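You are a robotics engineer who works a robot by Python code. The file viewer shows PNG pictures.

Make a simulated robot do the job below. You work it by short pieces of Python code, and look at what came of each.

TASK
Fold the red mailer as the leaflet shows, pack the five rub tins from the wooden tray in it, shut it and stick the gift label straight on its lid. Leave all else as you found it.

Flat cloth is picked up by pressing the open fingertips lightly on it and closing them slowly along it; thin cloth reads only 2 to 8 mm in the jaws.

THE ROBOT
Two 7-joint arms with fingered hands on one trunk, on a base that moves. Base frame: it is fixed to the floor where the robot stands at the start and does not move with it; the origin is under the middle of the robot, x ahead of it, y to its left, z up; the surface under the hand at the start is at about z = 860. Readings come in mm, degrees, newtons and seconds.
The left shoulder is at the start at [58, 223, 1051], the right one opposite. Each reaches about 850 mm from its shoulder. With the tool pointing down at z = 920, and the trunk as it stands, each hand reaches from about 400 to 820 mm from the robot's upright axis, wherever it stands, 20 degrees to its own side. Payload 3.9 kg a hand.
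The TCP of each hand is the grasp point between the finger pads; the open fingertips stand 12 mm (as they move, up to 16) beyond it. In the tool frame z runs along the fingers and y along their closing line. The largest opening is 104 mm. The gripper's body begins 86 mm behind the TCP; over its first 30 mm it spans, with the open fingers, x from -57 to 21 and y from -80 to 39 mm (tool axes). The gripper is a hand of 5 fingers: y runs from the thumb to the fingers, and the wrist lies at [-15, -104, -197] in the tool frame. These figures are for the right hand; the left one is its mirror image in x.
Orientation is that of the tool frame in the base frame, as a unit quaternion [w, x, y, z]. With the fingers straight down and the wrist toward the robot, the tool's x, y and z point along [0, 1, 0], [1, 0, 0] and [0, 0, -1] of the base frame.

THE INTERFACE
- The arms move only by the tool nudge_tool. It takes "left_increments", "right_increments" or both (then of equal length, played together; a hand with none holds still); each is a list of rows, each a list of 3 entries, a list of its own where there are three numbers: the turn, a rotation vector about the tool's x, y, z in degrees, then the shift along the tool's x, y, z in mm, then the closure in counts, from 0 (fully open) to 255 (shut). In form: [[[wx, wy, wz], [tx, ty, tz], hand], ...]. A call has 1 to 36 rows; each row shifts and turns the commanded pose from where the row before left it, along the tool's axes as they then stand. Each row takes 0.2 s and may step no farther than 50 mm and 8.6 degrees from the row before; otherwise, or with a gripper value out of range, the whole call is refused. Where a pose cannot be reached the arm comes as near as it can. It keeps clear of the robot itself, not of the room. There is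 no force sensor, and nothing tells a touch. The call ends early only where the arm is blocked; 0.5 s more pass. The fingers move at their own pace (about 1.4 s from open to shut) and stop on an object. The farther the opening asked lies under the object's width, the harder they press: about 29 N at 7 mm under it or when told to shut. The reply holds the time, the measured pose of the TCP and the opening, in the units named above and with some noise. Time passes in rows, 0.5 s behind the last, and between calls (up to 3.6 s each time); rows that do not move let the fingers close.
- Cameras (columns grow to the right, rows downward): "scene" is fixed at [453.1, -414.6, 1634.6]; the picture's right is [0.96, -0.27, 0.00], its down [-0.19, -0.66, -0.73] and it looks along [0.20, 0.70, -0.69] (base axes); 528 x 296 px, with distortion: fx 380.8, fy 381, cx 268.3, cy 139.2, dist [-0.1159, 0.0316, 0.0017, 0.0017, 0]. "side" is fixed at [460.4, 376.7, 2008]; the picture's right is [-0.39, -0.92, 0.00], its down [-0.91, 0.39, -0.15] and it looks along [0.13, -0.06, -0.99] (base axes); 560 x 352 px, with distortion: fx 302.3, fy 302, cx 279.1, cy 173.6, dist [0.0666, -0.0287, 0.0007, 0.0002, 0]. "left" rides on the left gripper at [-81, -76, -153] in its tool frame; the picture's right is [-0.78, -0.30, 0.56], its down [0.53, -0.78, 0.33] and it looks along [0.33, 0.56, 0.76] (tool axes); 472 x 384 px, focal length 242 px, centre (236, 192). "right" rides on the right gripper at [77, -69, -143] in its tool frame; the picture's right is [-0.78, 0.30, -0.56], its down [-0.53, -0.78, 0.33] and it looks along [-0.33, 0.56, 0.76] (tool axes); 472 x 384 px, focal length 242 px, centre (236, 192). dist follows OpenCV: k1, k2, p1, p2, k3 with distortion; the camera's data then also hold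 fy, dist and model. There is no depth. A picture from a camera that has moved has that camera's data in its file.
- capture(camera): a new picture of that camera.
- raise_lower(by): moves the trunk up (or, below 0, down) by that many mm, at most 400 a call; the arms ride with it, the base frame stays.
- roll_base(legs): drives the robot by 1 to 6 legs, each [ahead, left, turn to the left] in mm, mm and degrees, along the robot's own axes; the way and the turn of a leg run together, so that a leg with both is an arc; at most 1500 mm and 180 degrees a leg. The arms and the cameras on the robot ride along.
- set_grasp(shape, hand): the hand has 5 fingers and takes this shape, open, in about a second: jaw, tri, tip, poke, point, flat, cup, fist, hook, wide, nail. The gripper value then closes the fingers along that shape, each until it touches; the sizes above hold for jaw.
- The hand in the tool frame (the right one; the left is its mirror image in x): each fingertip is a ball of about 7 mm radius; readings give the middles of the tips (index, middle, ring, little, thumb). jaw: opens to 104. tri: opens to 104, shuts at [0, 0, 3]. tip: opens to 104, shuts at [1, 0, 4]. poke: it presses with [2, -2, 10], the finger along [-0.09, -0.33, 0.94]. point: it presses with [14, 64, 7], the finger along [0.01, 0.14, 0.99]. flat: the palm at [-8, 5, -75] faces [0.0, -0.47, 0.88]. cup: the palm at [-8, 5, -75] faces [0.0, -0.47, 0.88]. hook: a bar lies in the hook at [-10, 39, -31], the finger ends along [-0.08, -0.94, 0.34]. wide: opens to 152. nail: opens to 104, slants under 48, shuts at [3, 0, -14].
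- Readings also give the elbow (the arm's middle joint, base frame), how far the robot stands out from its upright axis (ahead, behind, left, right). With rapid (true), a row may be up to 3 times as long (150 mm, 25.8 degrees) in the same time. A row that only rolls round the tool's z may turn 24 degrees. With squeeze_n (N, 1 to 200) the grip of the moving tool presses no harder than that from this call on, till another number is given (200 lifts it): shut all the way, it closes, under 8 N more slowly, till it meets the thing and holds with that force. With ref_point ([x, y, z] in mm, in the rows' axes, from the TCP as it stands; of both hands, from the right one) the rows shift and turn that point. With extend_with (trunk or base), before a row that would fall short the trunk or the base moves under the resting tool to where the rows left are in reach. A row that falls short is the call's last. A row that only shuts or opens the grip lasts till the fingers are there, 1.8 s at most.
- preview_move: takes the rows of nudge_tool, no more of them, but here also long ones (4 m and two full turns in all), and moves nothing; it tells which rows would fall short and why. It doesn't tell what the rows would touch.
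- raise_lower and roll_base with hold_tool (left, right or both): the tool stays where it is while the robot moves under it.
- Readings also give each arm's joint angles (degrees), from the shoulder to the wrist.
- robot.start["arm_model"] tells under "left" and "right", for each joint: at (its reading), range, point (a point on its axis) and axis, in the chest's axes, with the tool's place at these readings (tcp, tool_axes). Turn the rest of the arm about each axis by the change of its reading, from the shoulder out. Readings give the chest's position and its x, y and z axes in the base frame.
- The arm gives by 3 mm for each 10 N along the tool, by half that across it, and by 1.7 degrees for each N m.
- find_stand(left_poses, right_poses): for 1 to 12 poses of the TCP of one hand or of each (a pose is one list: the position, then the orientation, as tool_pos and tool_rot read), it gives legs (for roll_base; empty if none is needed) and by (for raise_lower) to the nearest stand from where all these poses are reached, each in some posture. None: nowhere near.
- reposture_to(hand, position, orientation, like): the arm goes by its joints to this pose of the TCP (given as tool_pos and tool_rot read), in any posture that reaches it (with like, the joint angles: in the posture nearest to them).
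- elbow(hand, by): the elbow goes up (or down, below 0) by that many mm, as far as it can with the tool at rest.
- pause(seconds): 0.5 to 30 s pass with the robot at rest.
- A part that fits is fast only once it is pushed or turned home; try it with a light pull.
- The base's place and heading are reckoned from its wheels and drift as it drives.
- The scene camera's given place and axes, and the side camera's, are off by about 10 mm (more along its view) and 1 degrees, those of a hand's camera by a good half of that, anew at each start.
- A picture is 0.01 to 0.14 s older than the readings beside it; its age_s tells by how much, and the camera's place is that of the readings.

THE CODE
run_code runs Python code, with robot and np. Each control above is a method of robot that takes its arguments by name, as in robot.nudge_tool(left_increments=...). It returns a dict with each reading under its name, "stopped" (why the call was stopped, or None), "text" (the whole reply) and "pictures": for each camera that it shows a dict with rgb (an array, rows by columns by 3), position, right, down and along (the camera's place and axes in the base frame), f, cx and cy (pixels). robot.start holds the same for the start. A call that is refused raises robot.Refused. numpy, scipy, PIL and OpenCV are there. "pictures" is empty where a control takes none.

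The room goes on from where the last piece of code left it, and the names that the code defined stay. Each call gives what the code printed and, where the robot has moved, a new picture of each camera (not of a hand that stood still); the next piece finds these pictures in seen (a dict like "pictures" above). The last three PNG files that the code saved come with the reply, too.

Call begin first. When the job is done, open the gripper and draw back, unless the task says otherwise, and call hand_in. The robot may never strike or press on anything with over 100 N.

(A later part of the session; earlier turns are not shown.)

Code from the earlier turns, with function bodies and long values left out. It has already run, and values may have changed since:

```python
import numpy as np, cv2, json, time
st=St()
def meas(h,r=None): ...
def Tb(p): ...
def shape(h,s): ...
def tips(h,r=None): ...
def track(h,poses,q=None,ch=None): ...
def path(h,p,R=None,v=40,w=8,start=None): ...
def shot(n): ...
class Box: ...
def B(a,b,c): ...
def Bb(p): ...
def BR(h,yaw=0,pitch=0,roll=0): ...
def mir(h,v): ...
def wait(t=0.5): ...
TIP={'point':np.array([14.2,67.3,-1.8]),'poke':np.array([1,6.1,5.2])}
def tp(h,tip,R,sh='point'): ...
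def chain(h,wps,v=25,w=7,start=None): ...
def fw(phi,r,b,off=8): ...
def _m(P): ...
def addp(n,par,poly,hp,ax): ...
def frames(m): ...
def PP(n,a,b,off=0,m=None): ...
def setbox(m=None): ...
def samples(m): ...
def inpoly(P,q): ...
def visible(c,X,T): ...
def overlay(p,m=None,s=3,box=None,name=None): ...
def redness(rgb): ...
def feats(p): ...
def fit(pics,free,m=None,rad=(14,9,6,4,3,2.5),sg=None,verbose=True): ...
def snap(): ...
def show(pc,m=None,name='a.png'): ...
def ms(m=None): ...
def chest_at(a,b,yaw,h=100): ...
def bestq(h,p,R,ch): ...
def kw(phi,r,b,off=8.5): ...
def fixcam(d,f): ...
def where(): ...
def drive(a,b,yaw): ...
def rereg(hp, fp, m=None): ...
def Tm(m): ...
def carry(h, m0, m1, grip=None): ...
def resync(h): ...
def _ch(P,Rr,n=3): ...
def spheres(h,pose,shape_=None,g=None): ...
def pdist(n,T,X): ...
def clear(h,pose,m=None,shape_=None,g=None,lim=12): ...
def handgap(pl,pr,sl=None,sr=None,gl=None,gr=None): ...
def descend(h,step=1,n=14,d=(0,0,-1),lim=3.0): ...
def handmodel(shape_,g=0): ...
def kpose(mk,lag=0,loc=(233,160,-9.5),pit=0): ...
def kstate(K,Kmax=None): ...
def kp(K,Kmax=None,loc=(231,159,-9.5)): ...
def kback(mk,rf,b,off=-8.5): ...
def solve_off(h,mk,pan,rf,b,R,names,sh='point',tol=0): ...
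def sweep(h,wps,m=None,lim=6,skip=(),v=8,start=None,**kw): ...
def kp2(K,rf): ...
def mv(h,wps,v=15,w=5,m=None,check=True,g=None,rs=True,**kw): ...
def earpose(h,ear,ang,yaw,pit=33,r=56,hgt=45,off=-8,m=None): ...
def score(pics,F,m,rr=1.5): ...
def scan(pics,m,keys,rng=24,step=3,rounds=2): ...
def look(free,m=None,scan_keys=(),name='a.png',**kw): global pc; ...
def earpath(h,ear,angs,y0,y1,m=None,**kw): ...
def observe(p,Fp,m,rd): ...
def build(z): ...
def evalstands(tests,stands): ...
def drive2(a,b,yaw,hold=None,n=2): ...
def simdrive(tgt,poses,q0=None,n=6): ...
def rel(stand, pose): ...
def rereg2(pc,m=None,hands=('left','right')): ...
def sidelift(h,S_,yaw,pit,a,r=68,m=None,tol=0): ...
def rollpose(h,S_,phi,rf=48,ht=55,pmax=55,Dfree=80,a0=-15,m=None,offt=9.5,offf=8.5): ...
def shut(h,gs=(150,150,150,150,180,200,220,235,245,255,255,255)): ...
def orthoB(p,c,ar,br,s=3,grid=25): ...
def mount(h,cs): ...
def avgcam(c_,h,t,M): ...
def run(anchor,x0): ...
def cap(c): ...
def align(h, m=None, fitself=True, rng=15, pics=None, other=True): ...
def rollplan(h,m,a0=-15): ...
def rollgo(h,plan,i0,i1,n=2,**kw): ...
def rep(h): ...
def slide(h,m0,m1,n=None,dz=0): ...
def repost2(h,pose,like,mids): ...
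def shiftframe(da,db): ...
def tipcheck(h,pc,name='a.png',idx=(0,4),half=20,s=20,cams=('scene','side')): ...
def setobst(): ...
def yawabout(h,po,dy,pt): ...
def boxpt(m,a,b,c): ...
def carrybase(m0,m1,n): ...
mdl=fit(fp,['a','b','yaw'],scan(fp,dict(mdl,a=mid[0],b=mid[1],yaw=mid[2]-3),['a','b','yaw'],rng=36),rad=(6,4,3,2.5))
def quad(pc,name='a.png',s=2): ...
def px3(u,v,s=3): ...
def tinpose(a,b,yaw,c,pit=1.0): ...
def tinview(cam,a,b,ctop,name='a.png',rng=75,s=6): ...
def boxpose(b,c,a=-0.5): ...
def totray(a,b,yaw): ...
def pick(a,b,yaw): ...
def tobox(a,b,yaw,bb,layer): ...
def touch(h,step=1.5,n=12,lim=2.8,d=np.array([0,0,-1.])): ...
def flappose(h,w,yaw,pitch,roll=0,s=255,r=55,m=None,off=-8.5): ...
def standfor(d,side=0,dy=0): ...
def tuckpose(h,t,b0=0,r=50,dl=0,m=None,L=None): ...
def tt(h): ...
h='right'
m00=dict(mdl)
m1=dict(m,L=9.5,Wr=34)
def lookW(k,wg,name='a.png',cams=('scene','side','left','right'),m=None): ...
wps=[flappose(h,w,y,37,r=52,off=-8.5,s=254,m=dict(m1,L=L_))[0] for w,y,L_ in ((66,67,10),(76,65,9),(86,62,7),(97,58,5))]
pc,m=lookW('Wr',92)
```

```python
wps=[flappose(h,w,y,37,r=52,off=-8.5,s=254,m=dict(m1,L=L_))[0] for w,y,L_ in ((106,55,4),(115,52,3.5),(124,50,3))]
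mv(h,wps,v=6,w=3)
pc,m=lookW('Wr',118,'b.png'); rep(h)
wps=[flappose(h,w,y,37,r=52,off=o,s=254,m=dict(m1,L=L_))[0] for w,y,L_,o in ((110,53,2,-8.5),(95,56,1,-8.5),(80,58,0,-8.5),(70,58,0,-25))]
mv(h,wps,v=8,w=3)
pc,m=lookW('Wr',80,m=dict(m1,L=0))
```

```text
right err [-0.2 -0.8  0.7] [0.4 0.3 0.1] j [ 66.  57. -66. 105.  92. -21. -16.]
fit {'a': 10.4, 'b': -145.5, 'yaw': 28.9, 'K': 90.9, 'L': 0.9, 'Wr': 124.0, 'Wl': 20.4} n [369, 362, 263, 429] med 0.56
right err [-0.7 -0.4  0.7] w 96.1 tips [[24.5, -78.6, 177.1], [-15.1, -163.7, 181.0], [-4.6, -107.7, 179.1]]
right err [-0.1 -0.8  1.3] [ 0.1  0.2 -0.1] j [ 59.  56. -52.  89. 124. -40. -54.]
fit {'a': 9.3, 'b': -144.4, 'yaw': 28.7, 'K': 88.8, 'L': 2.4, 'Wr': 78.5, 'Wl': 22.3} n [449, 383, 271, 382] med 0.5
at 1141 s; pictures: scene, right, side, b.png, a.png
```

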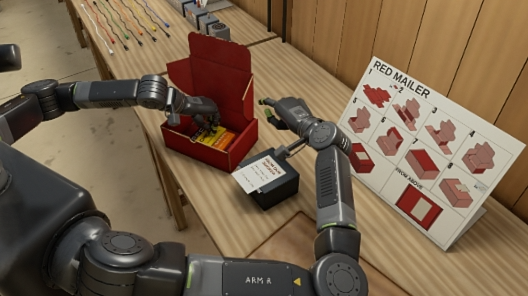

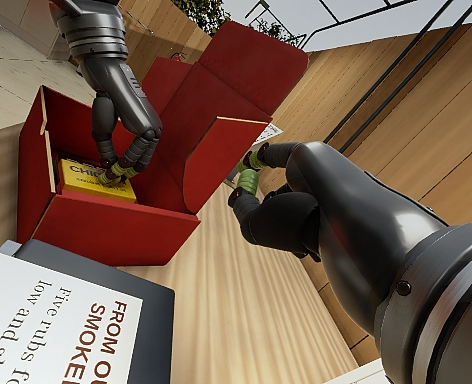

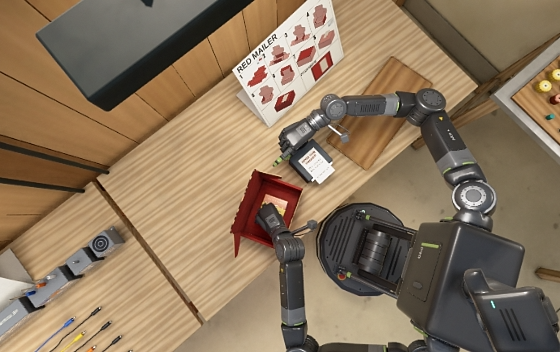

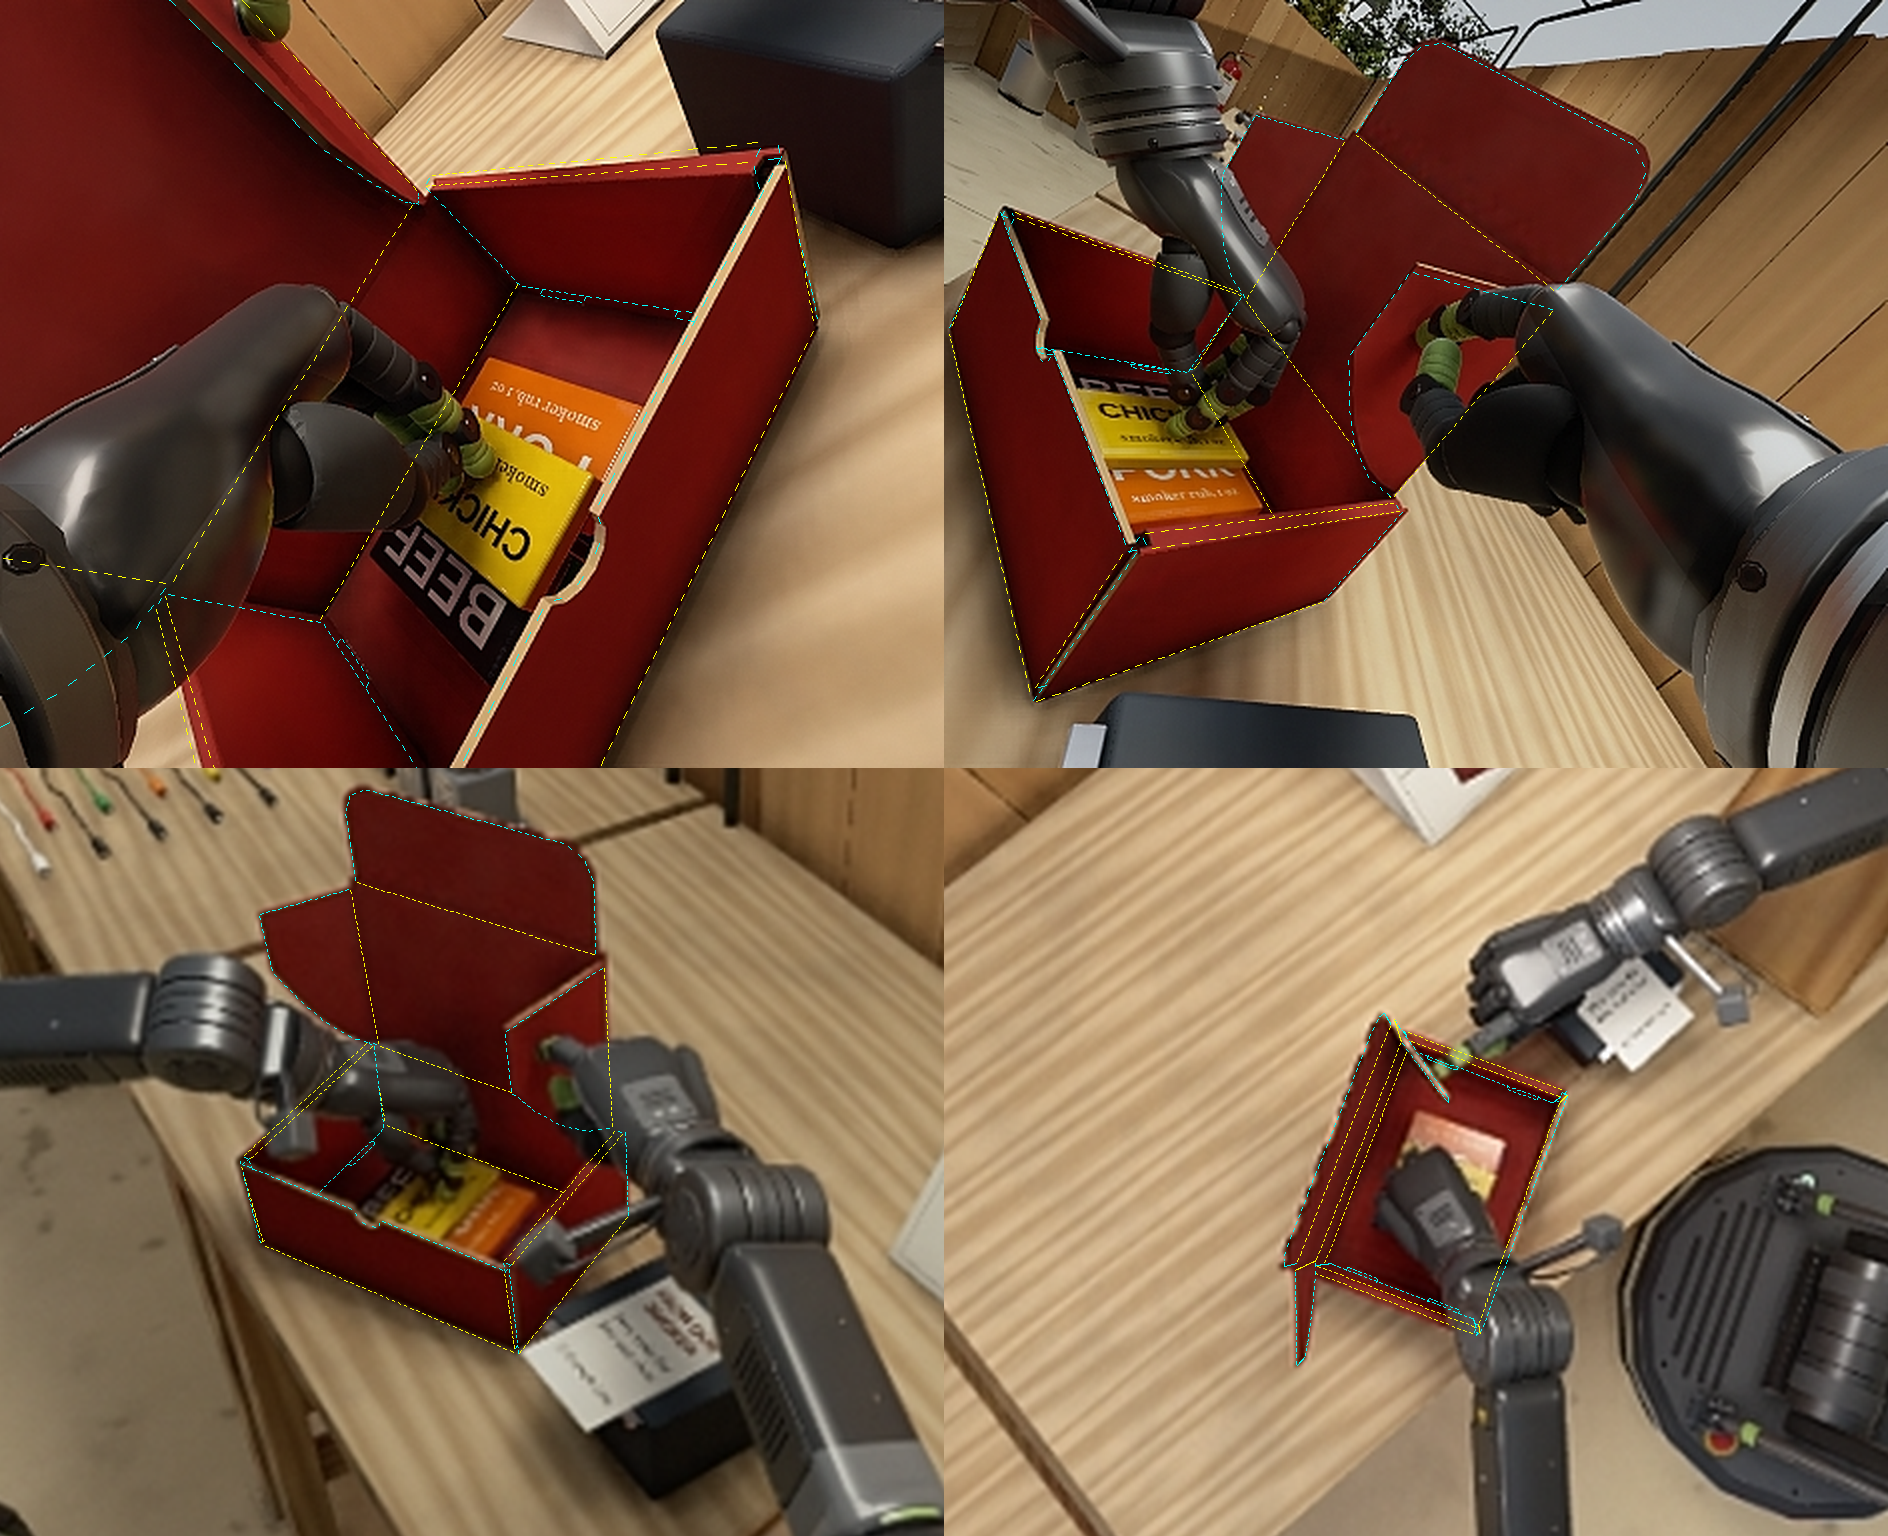

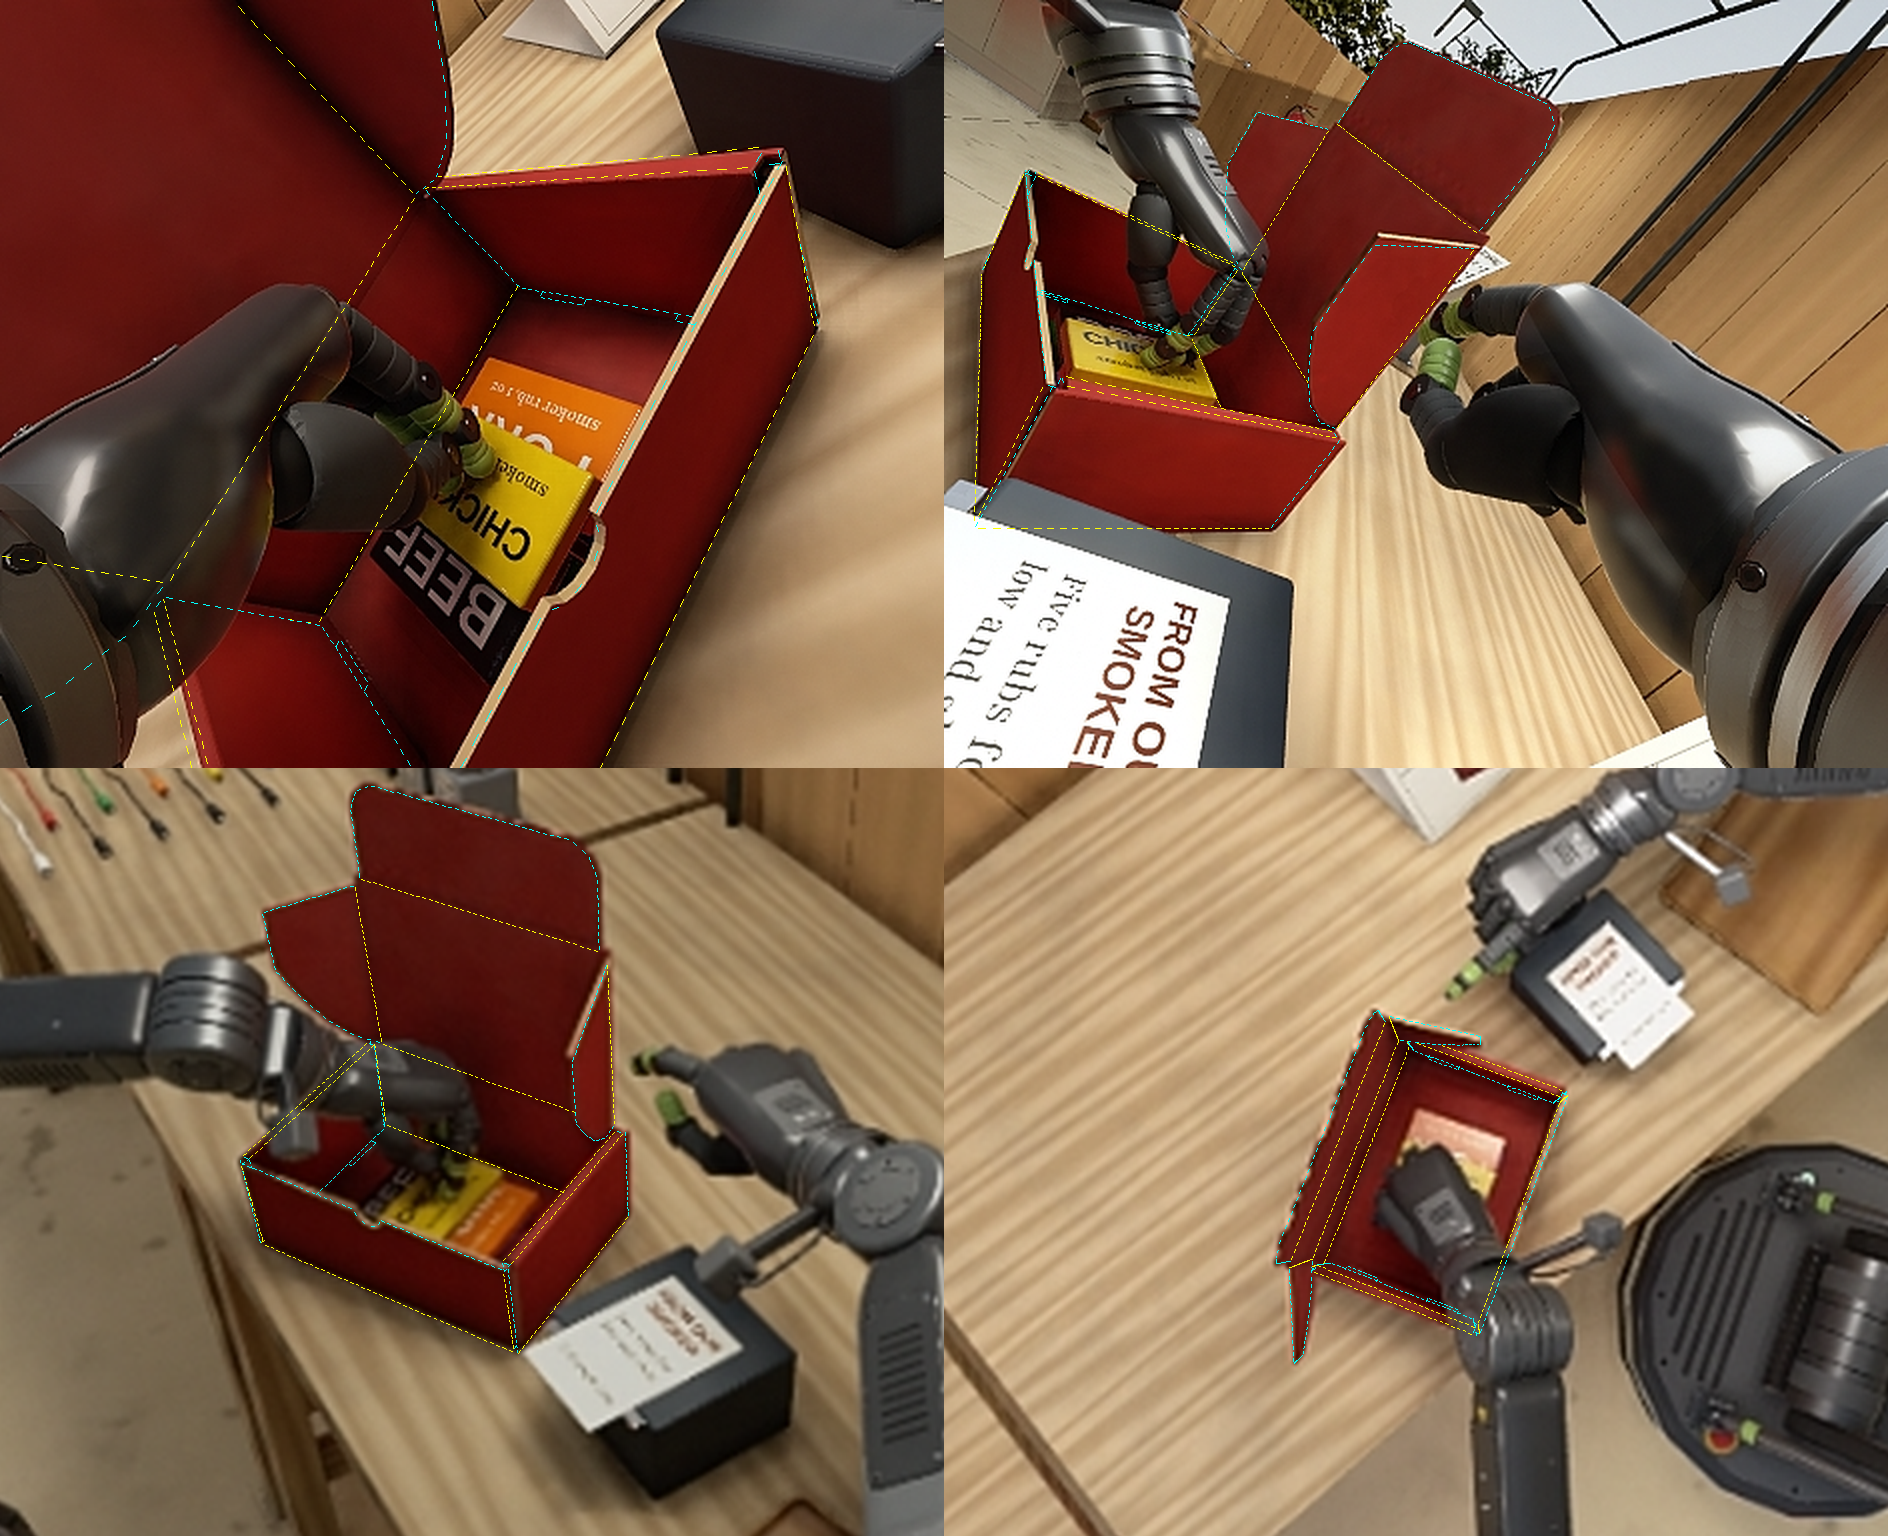

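```python
m1=dict(m1,K=89.5,L=1.5)
wps=[flappose(h,w,y,37,r=52,off=-8.5,s=254,m=dict(m1,L=L_))[0] for w,y,L_ in ((78,58,1.5),(90,57,1.5),(102,55,1.5),(114,52,1.5),(125,49,1.5),(134,47,1.5))]
print(sweep(h,wps[-1:],m=dict(m1,Wr=134),lim=10,skip=('Wr',),shape_='point',g=0), handgap(meas('left'),wps[-1],'jaw','point',255,0))
mv(h,wps,v=8,w=3)
pc,m=lookW('Wr',134,'b.png'); rep(h)
wps=[flappose(h,w,y,37,r=52,off=o,s=254,m=dict(m1,L=L_))[0] for w,y,L_,o in ((122,50,1.5,-8.5),(110,53,1,-8.5),(95,56,1,-8.5),(82,58,1,-8.5),(75,58,1,-28))]
mv(h,wps,v=8,w=3)
pc,m=lookW('Wr',86)
```

```text
{} 60.5
right err [-0.4 -0.4  0.8] [0.2 0.1 0.2] j [ 70.  56. -72. 106.  75. -18.   3.]
fit {'a': 8.8, 'b': -144.9, 'yaw': 28.9, 'K': 89.4, 'L': 0.1, 'Wr': 131.1, 'Wl': 21.1} n [362, 387, 286, 389] med 0.53
right err [-0.5  0.   0.8] w 96.1 tips [[30.8, -69.8, 177.7], [-13.6, -153.0, 182.3], [-0.2, -97.6, 180.2]]
right err [ 0.2  0.3 -0.5] [ 0.2  0.  -0.3] j [ 60.  57. -55.  91. 126. -38. -55.]
fit {'a': 9.2, 'b': -144.5, 'yaw': 28.7, 'K': 89.6, 'L': 1.3, 'Wr': 87.2, 'Wl': 21.8} n [448, 377, 282, 408] med 0.51
at 1148 s; pictures: scene, right, side, b.png, a.png
```

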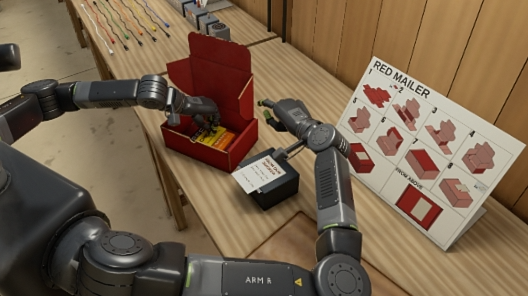

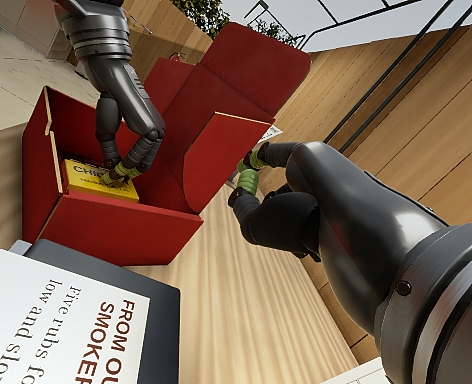

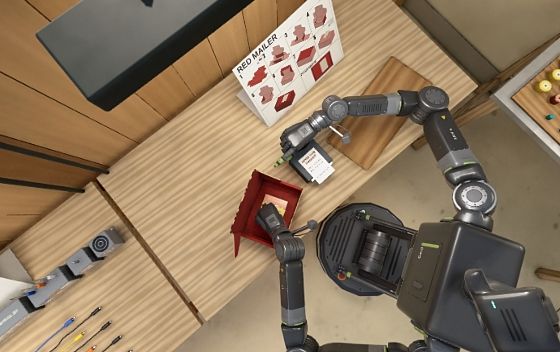

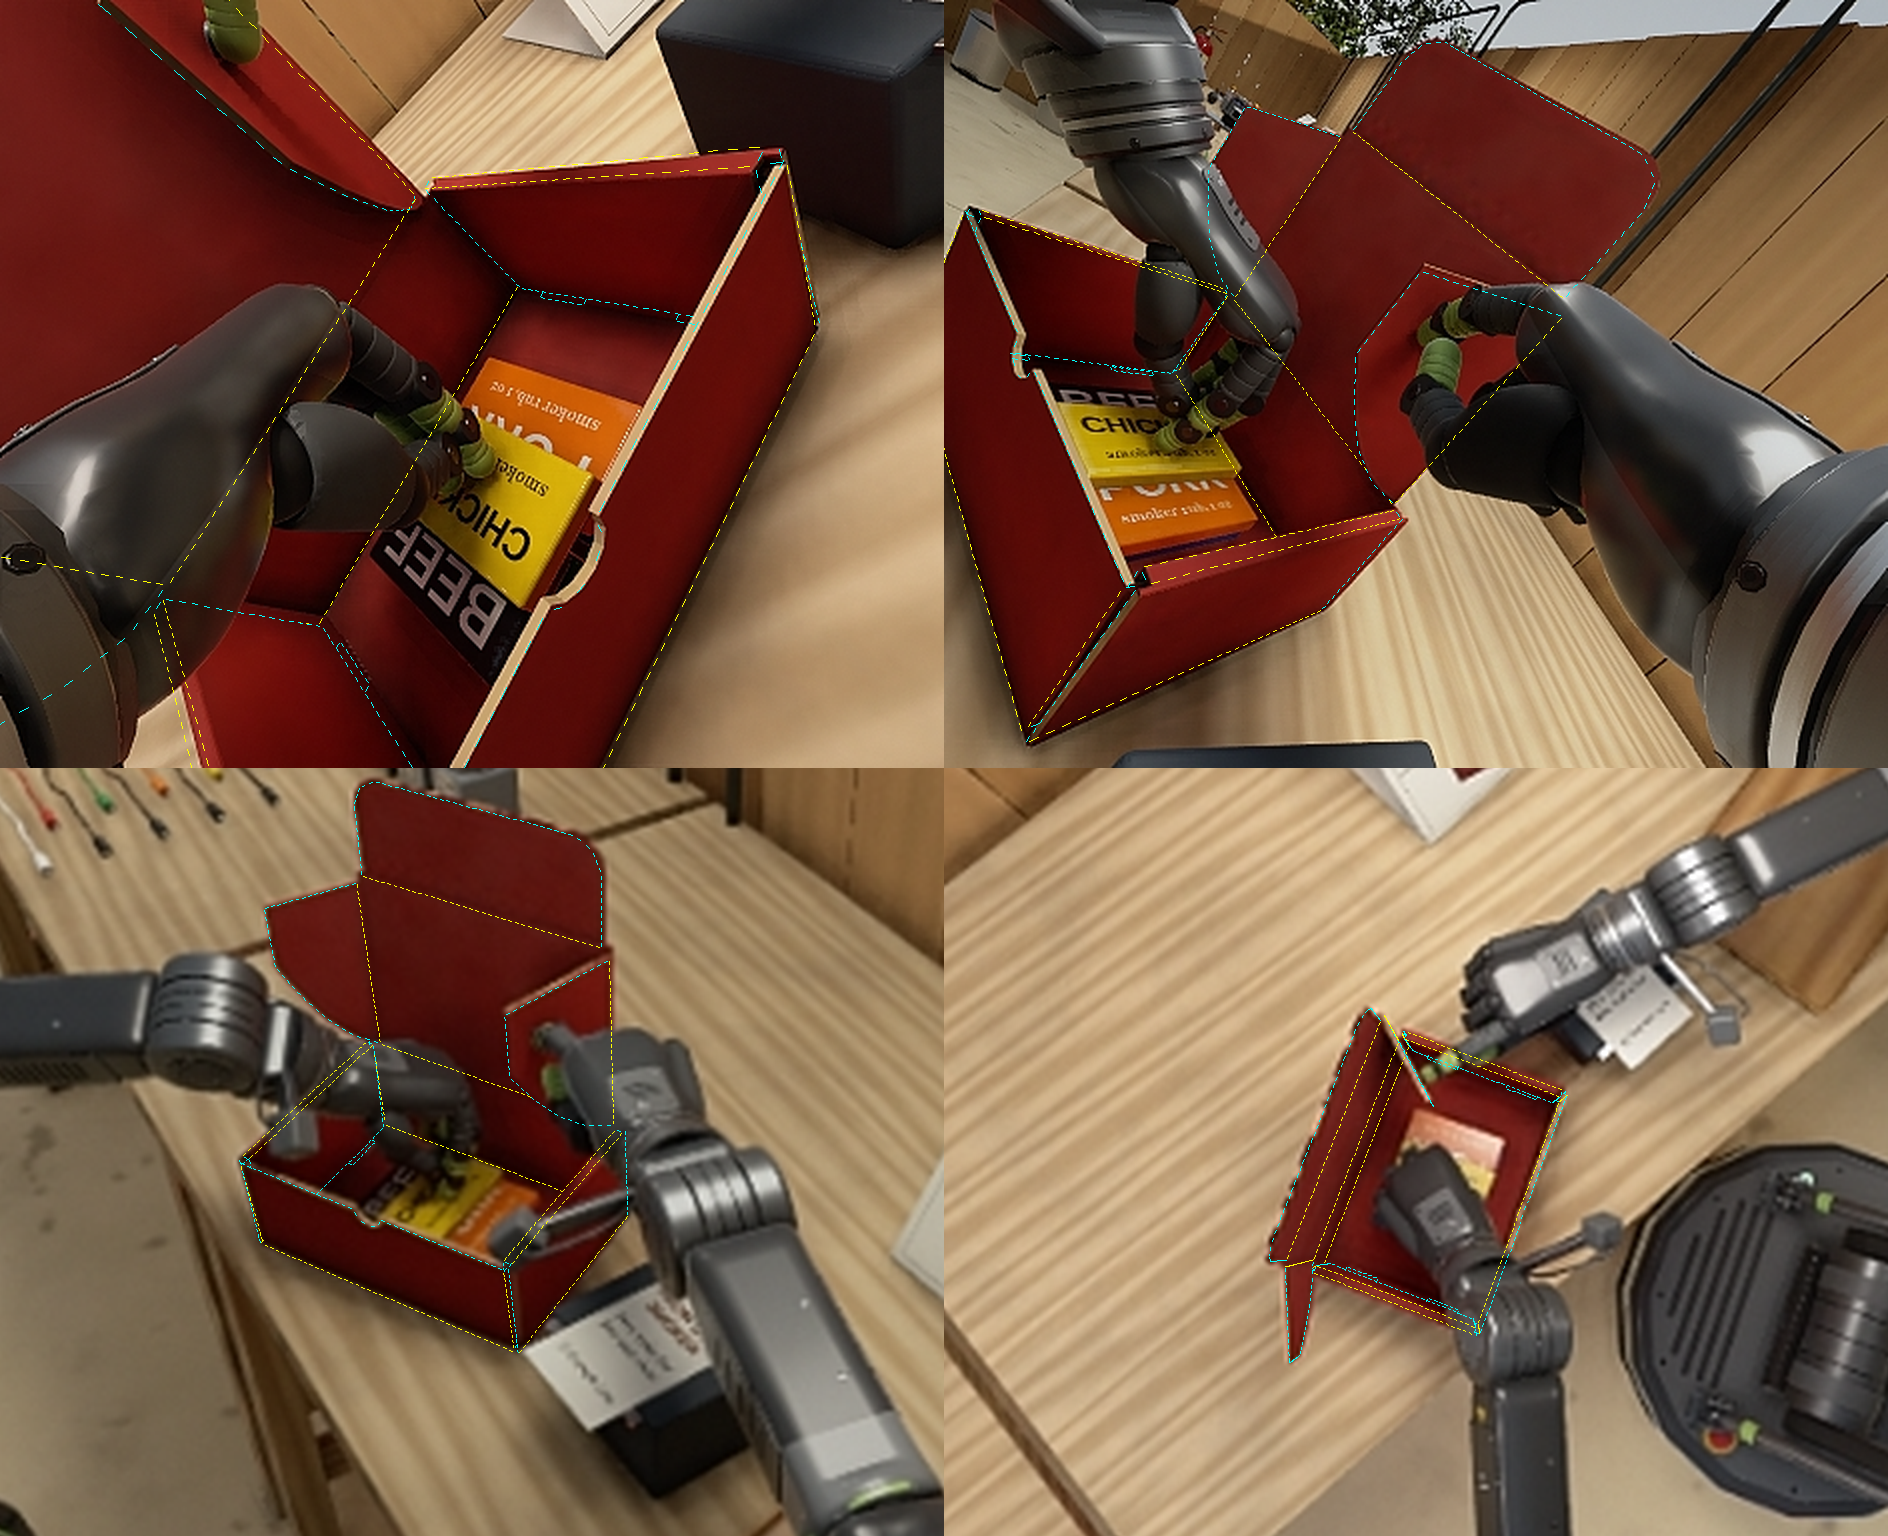

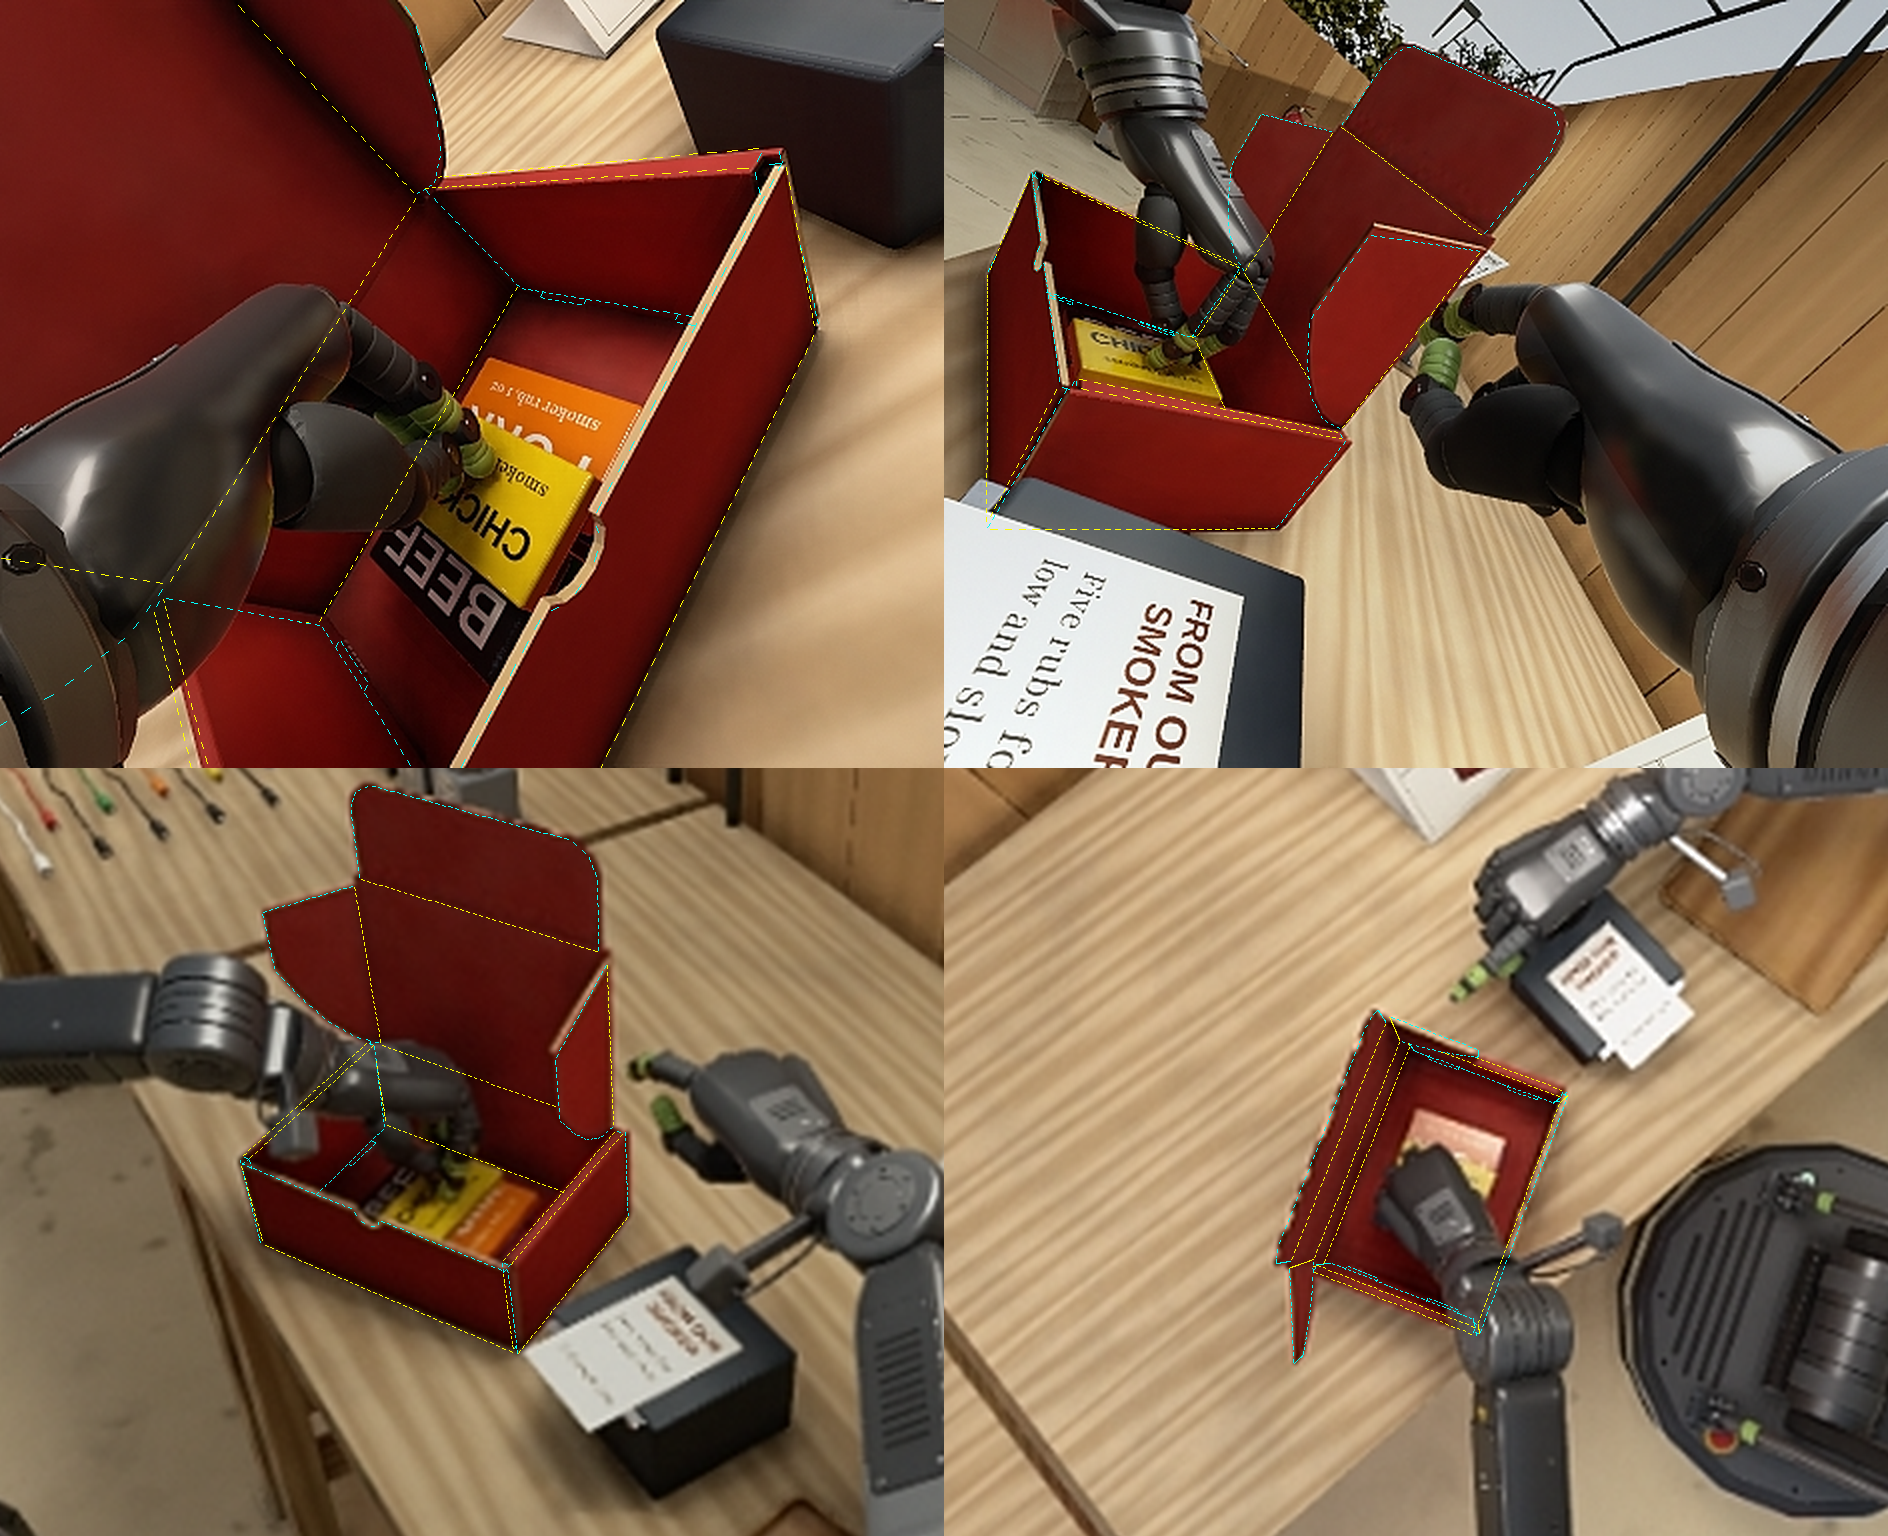

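```python
mdl.update(m); setbox()
mv('right',[(B(-90,-215,190),BR('right',40,20))],v=25)
shape('right','jaw'); shut('right')
p,R=st.cmd['left']
wps=[(B(-10,10,140),BR('left',35,8)),(B(-70,90,170),BR('left',40,20)),(B(-70,250,200),BR('left',50,40))]
print(sweep('left',wps,lim=25,shape_='jaw',g=255))
mv('left',[(p+[0,0,15],R)],v=8,rs=False); mv('left',wps,v=25)
shape('left','point')
wps=[(B(-70,-70,150),BR('right',35,12)),(B(-5,-5,130),BR('right',35,8))]
print(sweep('right',wps+[(B(-3,-3,42),BR('right',35,8))],lim=25,shape_='jaw',g=255))
mv('right',wps,v=25)
mdl.update(align('left',rng=10)); setbox(); pc=snap(); show(pc); print(tt('left'),tt('right'))
```

```text
right err [-0.4  1.  -0.6] [-0.1  0.2 -0.1] j [ 82.  75. -69. 123.  85. -44.  10.]
right jaw [[5.1, 58.8, 2.7], [-10.9, 55.4, 4.8], [-28.3, 50.3, 1.9], [-43.0, 46.4, -14.2], [2.3, -56.2, 3.0]] 97.8
[[6.5, 6.0, 4.3], [-9.8, 4.1, 3.5], [-26.5, 4.1, -0.3], [-42.6, 5.5, -11.9], [-1.2, 2.6, -0.9]] 0.1
{}
left err [ 0.2 -0.6  1.2] [ 0.1 -0.1 -0.3] j [ 74.  28. -76.  98.  49. -59.  37.]
left err [ 0.3 -0.2  0.4] [ 0.2 -0.1 -0.2] j [ 54.  82. -50. 112. 137. -27. -54.]
left point [[-13.8, 67.3, -2.6], [10.3, -9.0, -55.2], [24.8, -9.6, -59.3], [37.0, -11.8, -60.9], [-18.2, 33.1, -26.4]] 0.0
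{'Wr': (17.5, 43, 21)}
right err [ 0.2  0.  -0.3] [-0.1 -0.2 -0. ] j [ 86.  29. -78.  99.  59. -62.  38.]
fit {'a': 8.8, 'b': -139.6, 'yaw': 28.3} n [452] med 0.52
fit {'a': 9.4, 'b': -144.2, 'yaw': 28.9} n [431, 378] med 0.48
fit {'a': 5.0, 'b': -141.9} n [377] med 0.71
fix [ 3.6  0.5 -1.1] coff [3.8 2.2 0. ]
[[-13.6  63.   -0. ]
 [  9.9  -7.1 -57.4]
 [ 25.8  -9.6 -62.9]
 [ 37.  -10.5 -67.3]
 [-17.3  31.  -26.6]] [[  6.5   6.    4.3]
 [-11.2   2.8   3.3]
 [-26.5   4.1  -0.3]
 [-42.6   5.5 -11.9]
 [ -0.6   2.5  -1.6]]
at 1167 s; pictures: scene, right, left, side, a.png
```

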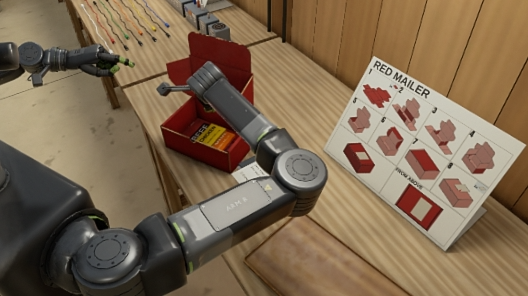

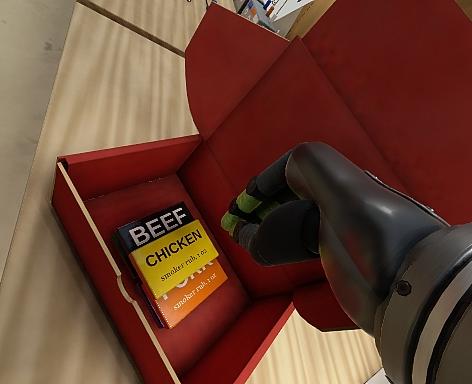

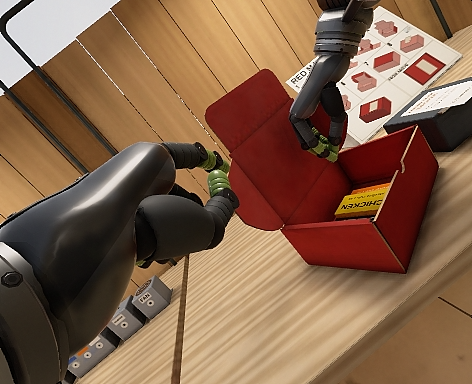

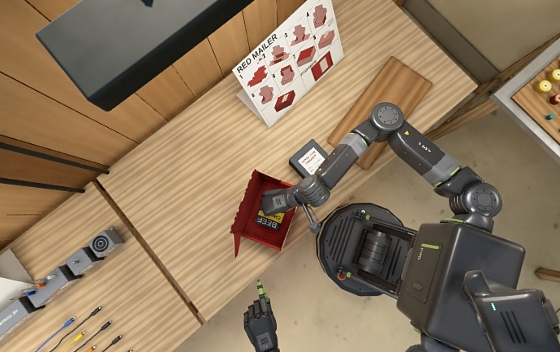

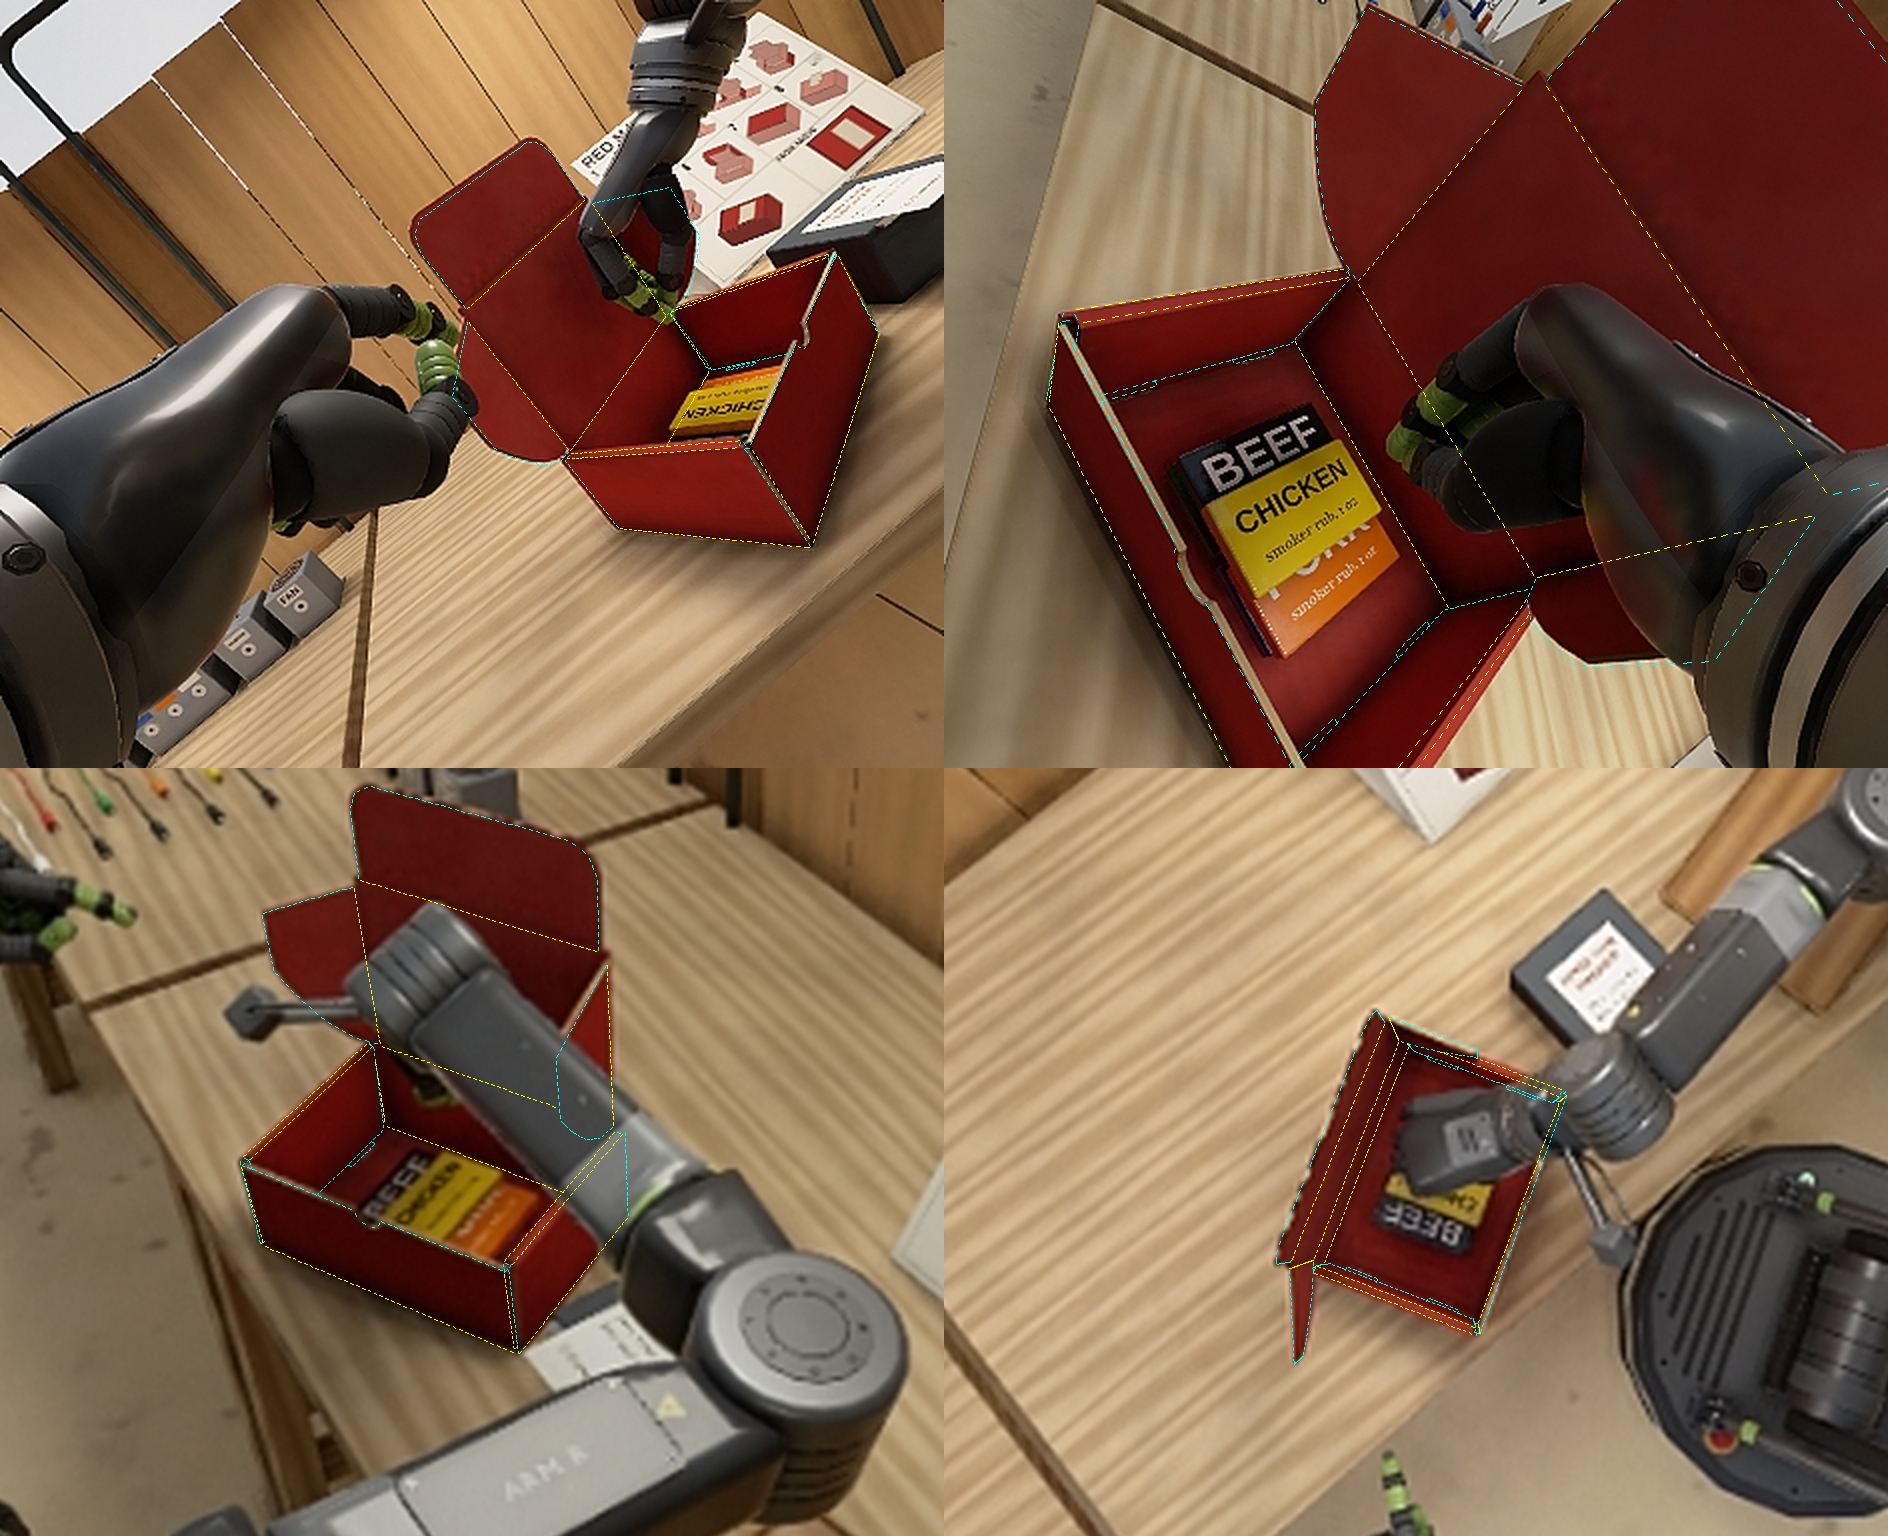

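```python
h='right'; co=st.coff['right']
mv(h,[(B(-3,1,100)-co,BR(h,35,8)),(B(-3,1,48)-co,BR(h,35,8))],v=15)
lg=touch(h,n=10,step=2,lim=4.2); rep(h)
h='left'; m1=dict(mdl)
p1=flappose(h,22,70,37,r=110,off=-30,s=258,m=m1)[0]; p2=flappose(h,22,72,37,r=55,off=-20,s=254,m=m1)[0]
print(sweep(h,[p1,p2],lim=25,shape_='point',g=0), track(h,chain(h,[p1,p2])))
mv(h,[p1],v=25); mv(h,[p2],v=12)
pc=snap(); show(pc); print(Bb(tips(h)[0]))
```

```text
right err [ 0.4 -0.3 -0.1] [-0.1 -0.2  0.3] j [ 78.  28. -82.  97.  49. -56.  42.]
[(48.0, -0.7), (46.0, 1.5), (44.0, 3.4), (42.0, 5.3)] rot err [ 0.4 -0.2 -0.2]
right err [ 0.1 -0.   5.3] w 0.1 tips [[-5.6, 9.9, 41.9], [1.7, -6.5, 42.5], [-5.1, 1.7, 47.2]]
{'Wl': (11.4, 9, 25)} (np.float64(0.0575631427818615), 29.757145763093064, array([ 61.4,  29.3, -19. ,  52.1, 103.6, -82.5, -69.9]))
left err [0.  0.2 0.1] [-0.2 -0.   0.1] j [ 70.  46. -53.  52. 137. -73. -78.]
left err [ 0.1  0.4 -0. ] [-0.2 -0.1  0.2] j [ 71.  40. -53.  53. 134. -69. -77.]
[ 73.  158.7 178.6]
at 1174 s; pictures: scene, right, left, side, a.png
```

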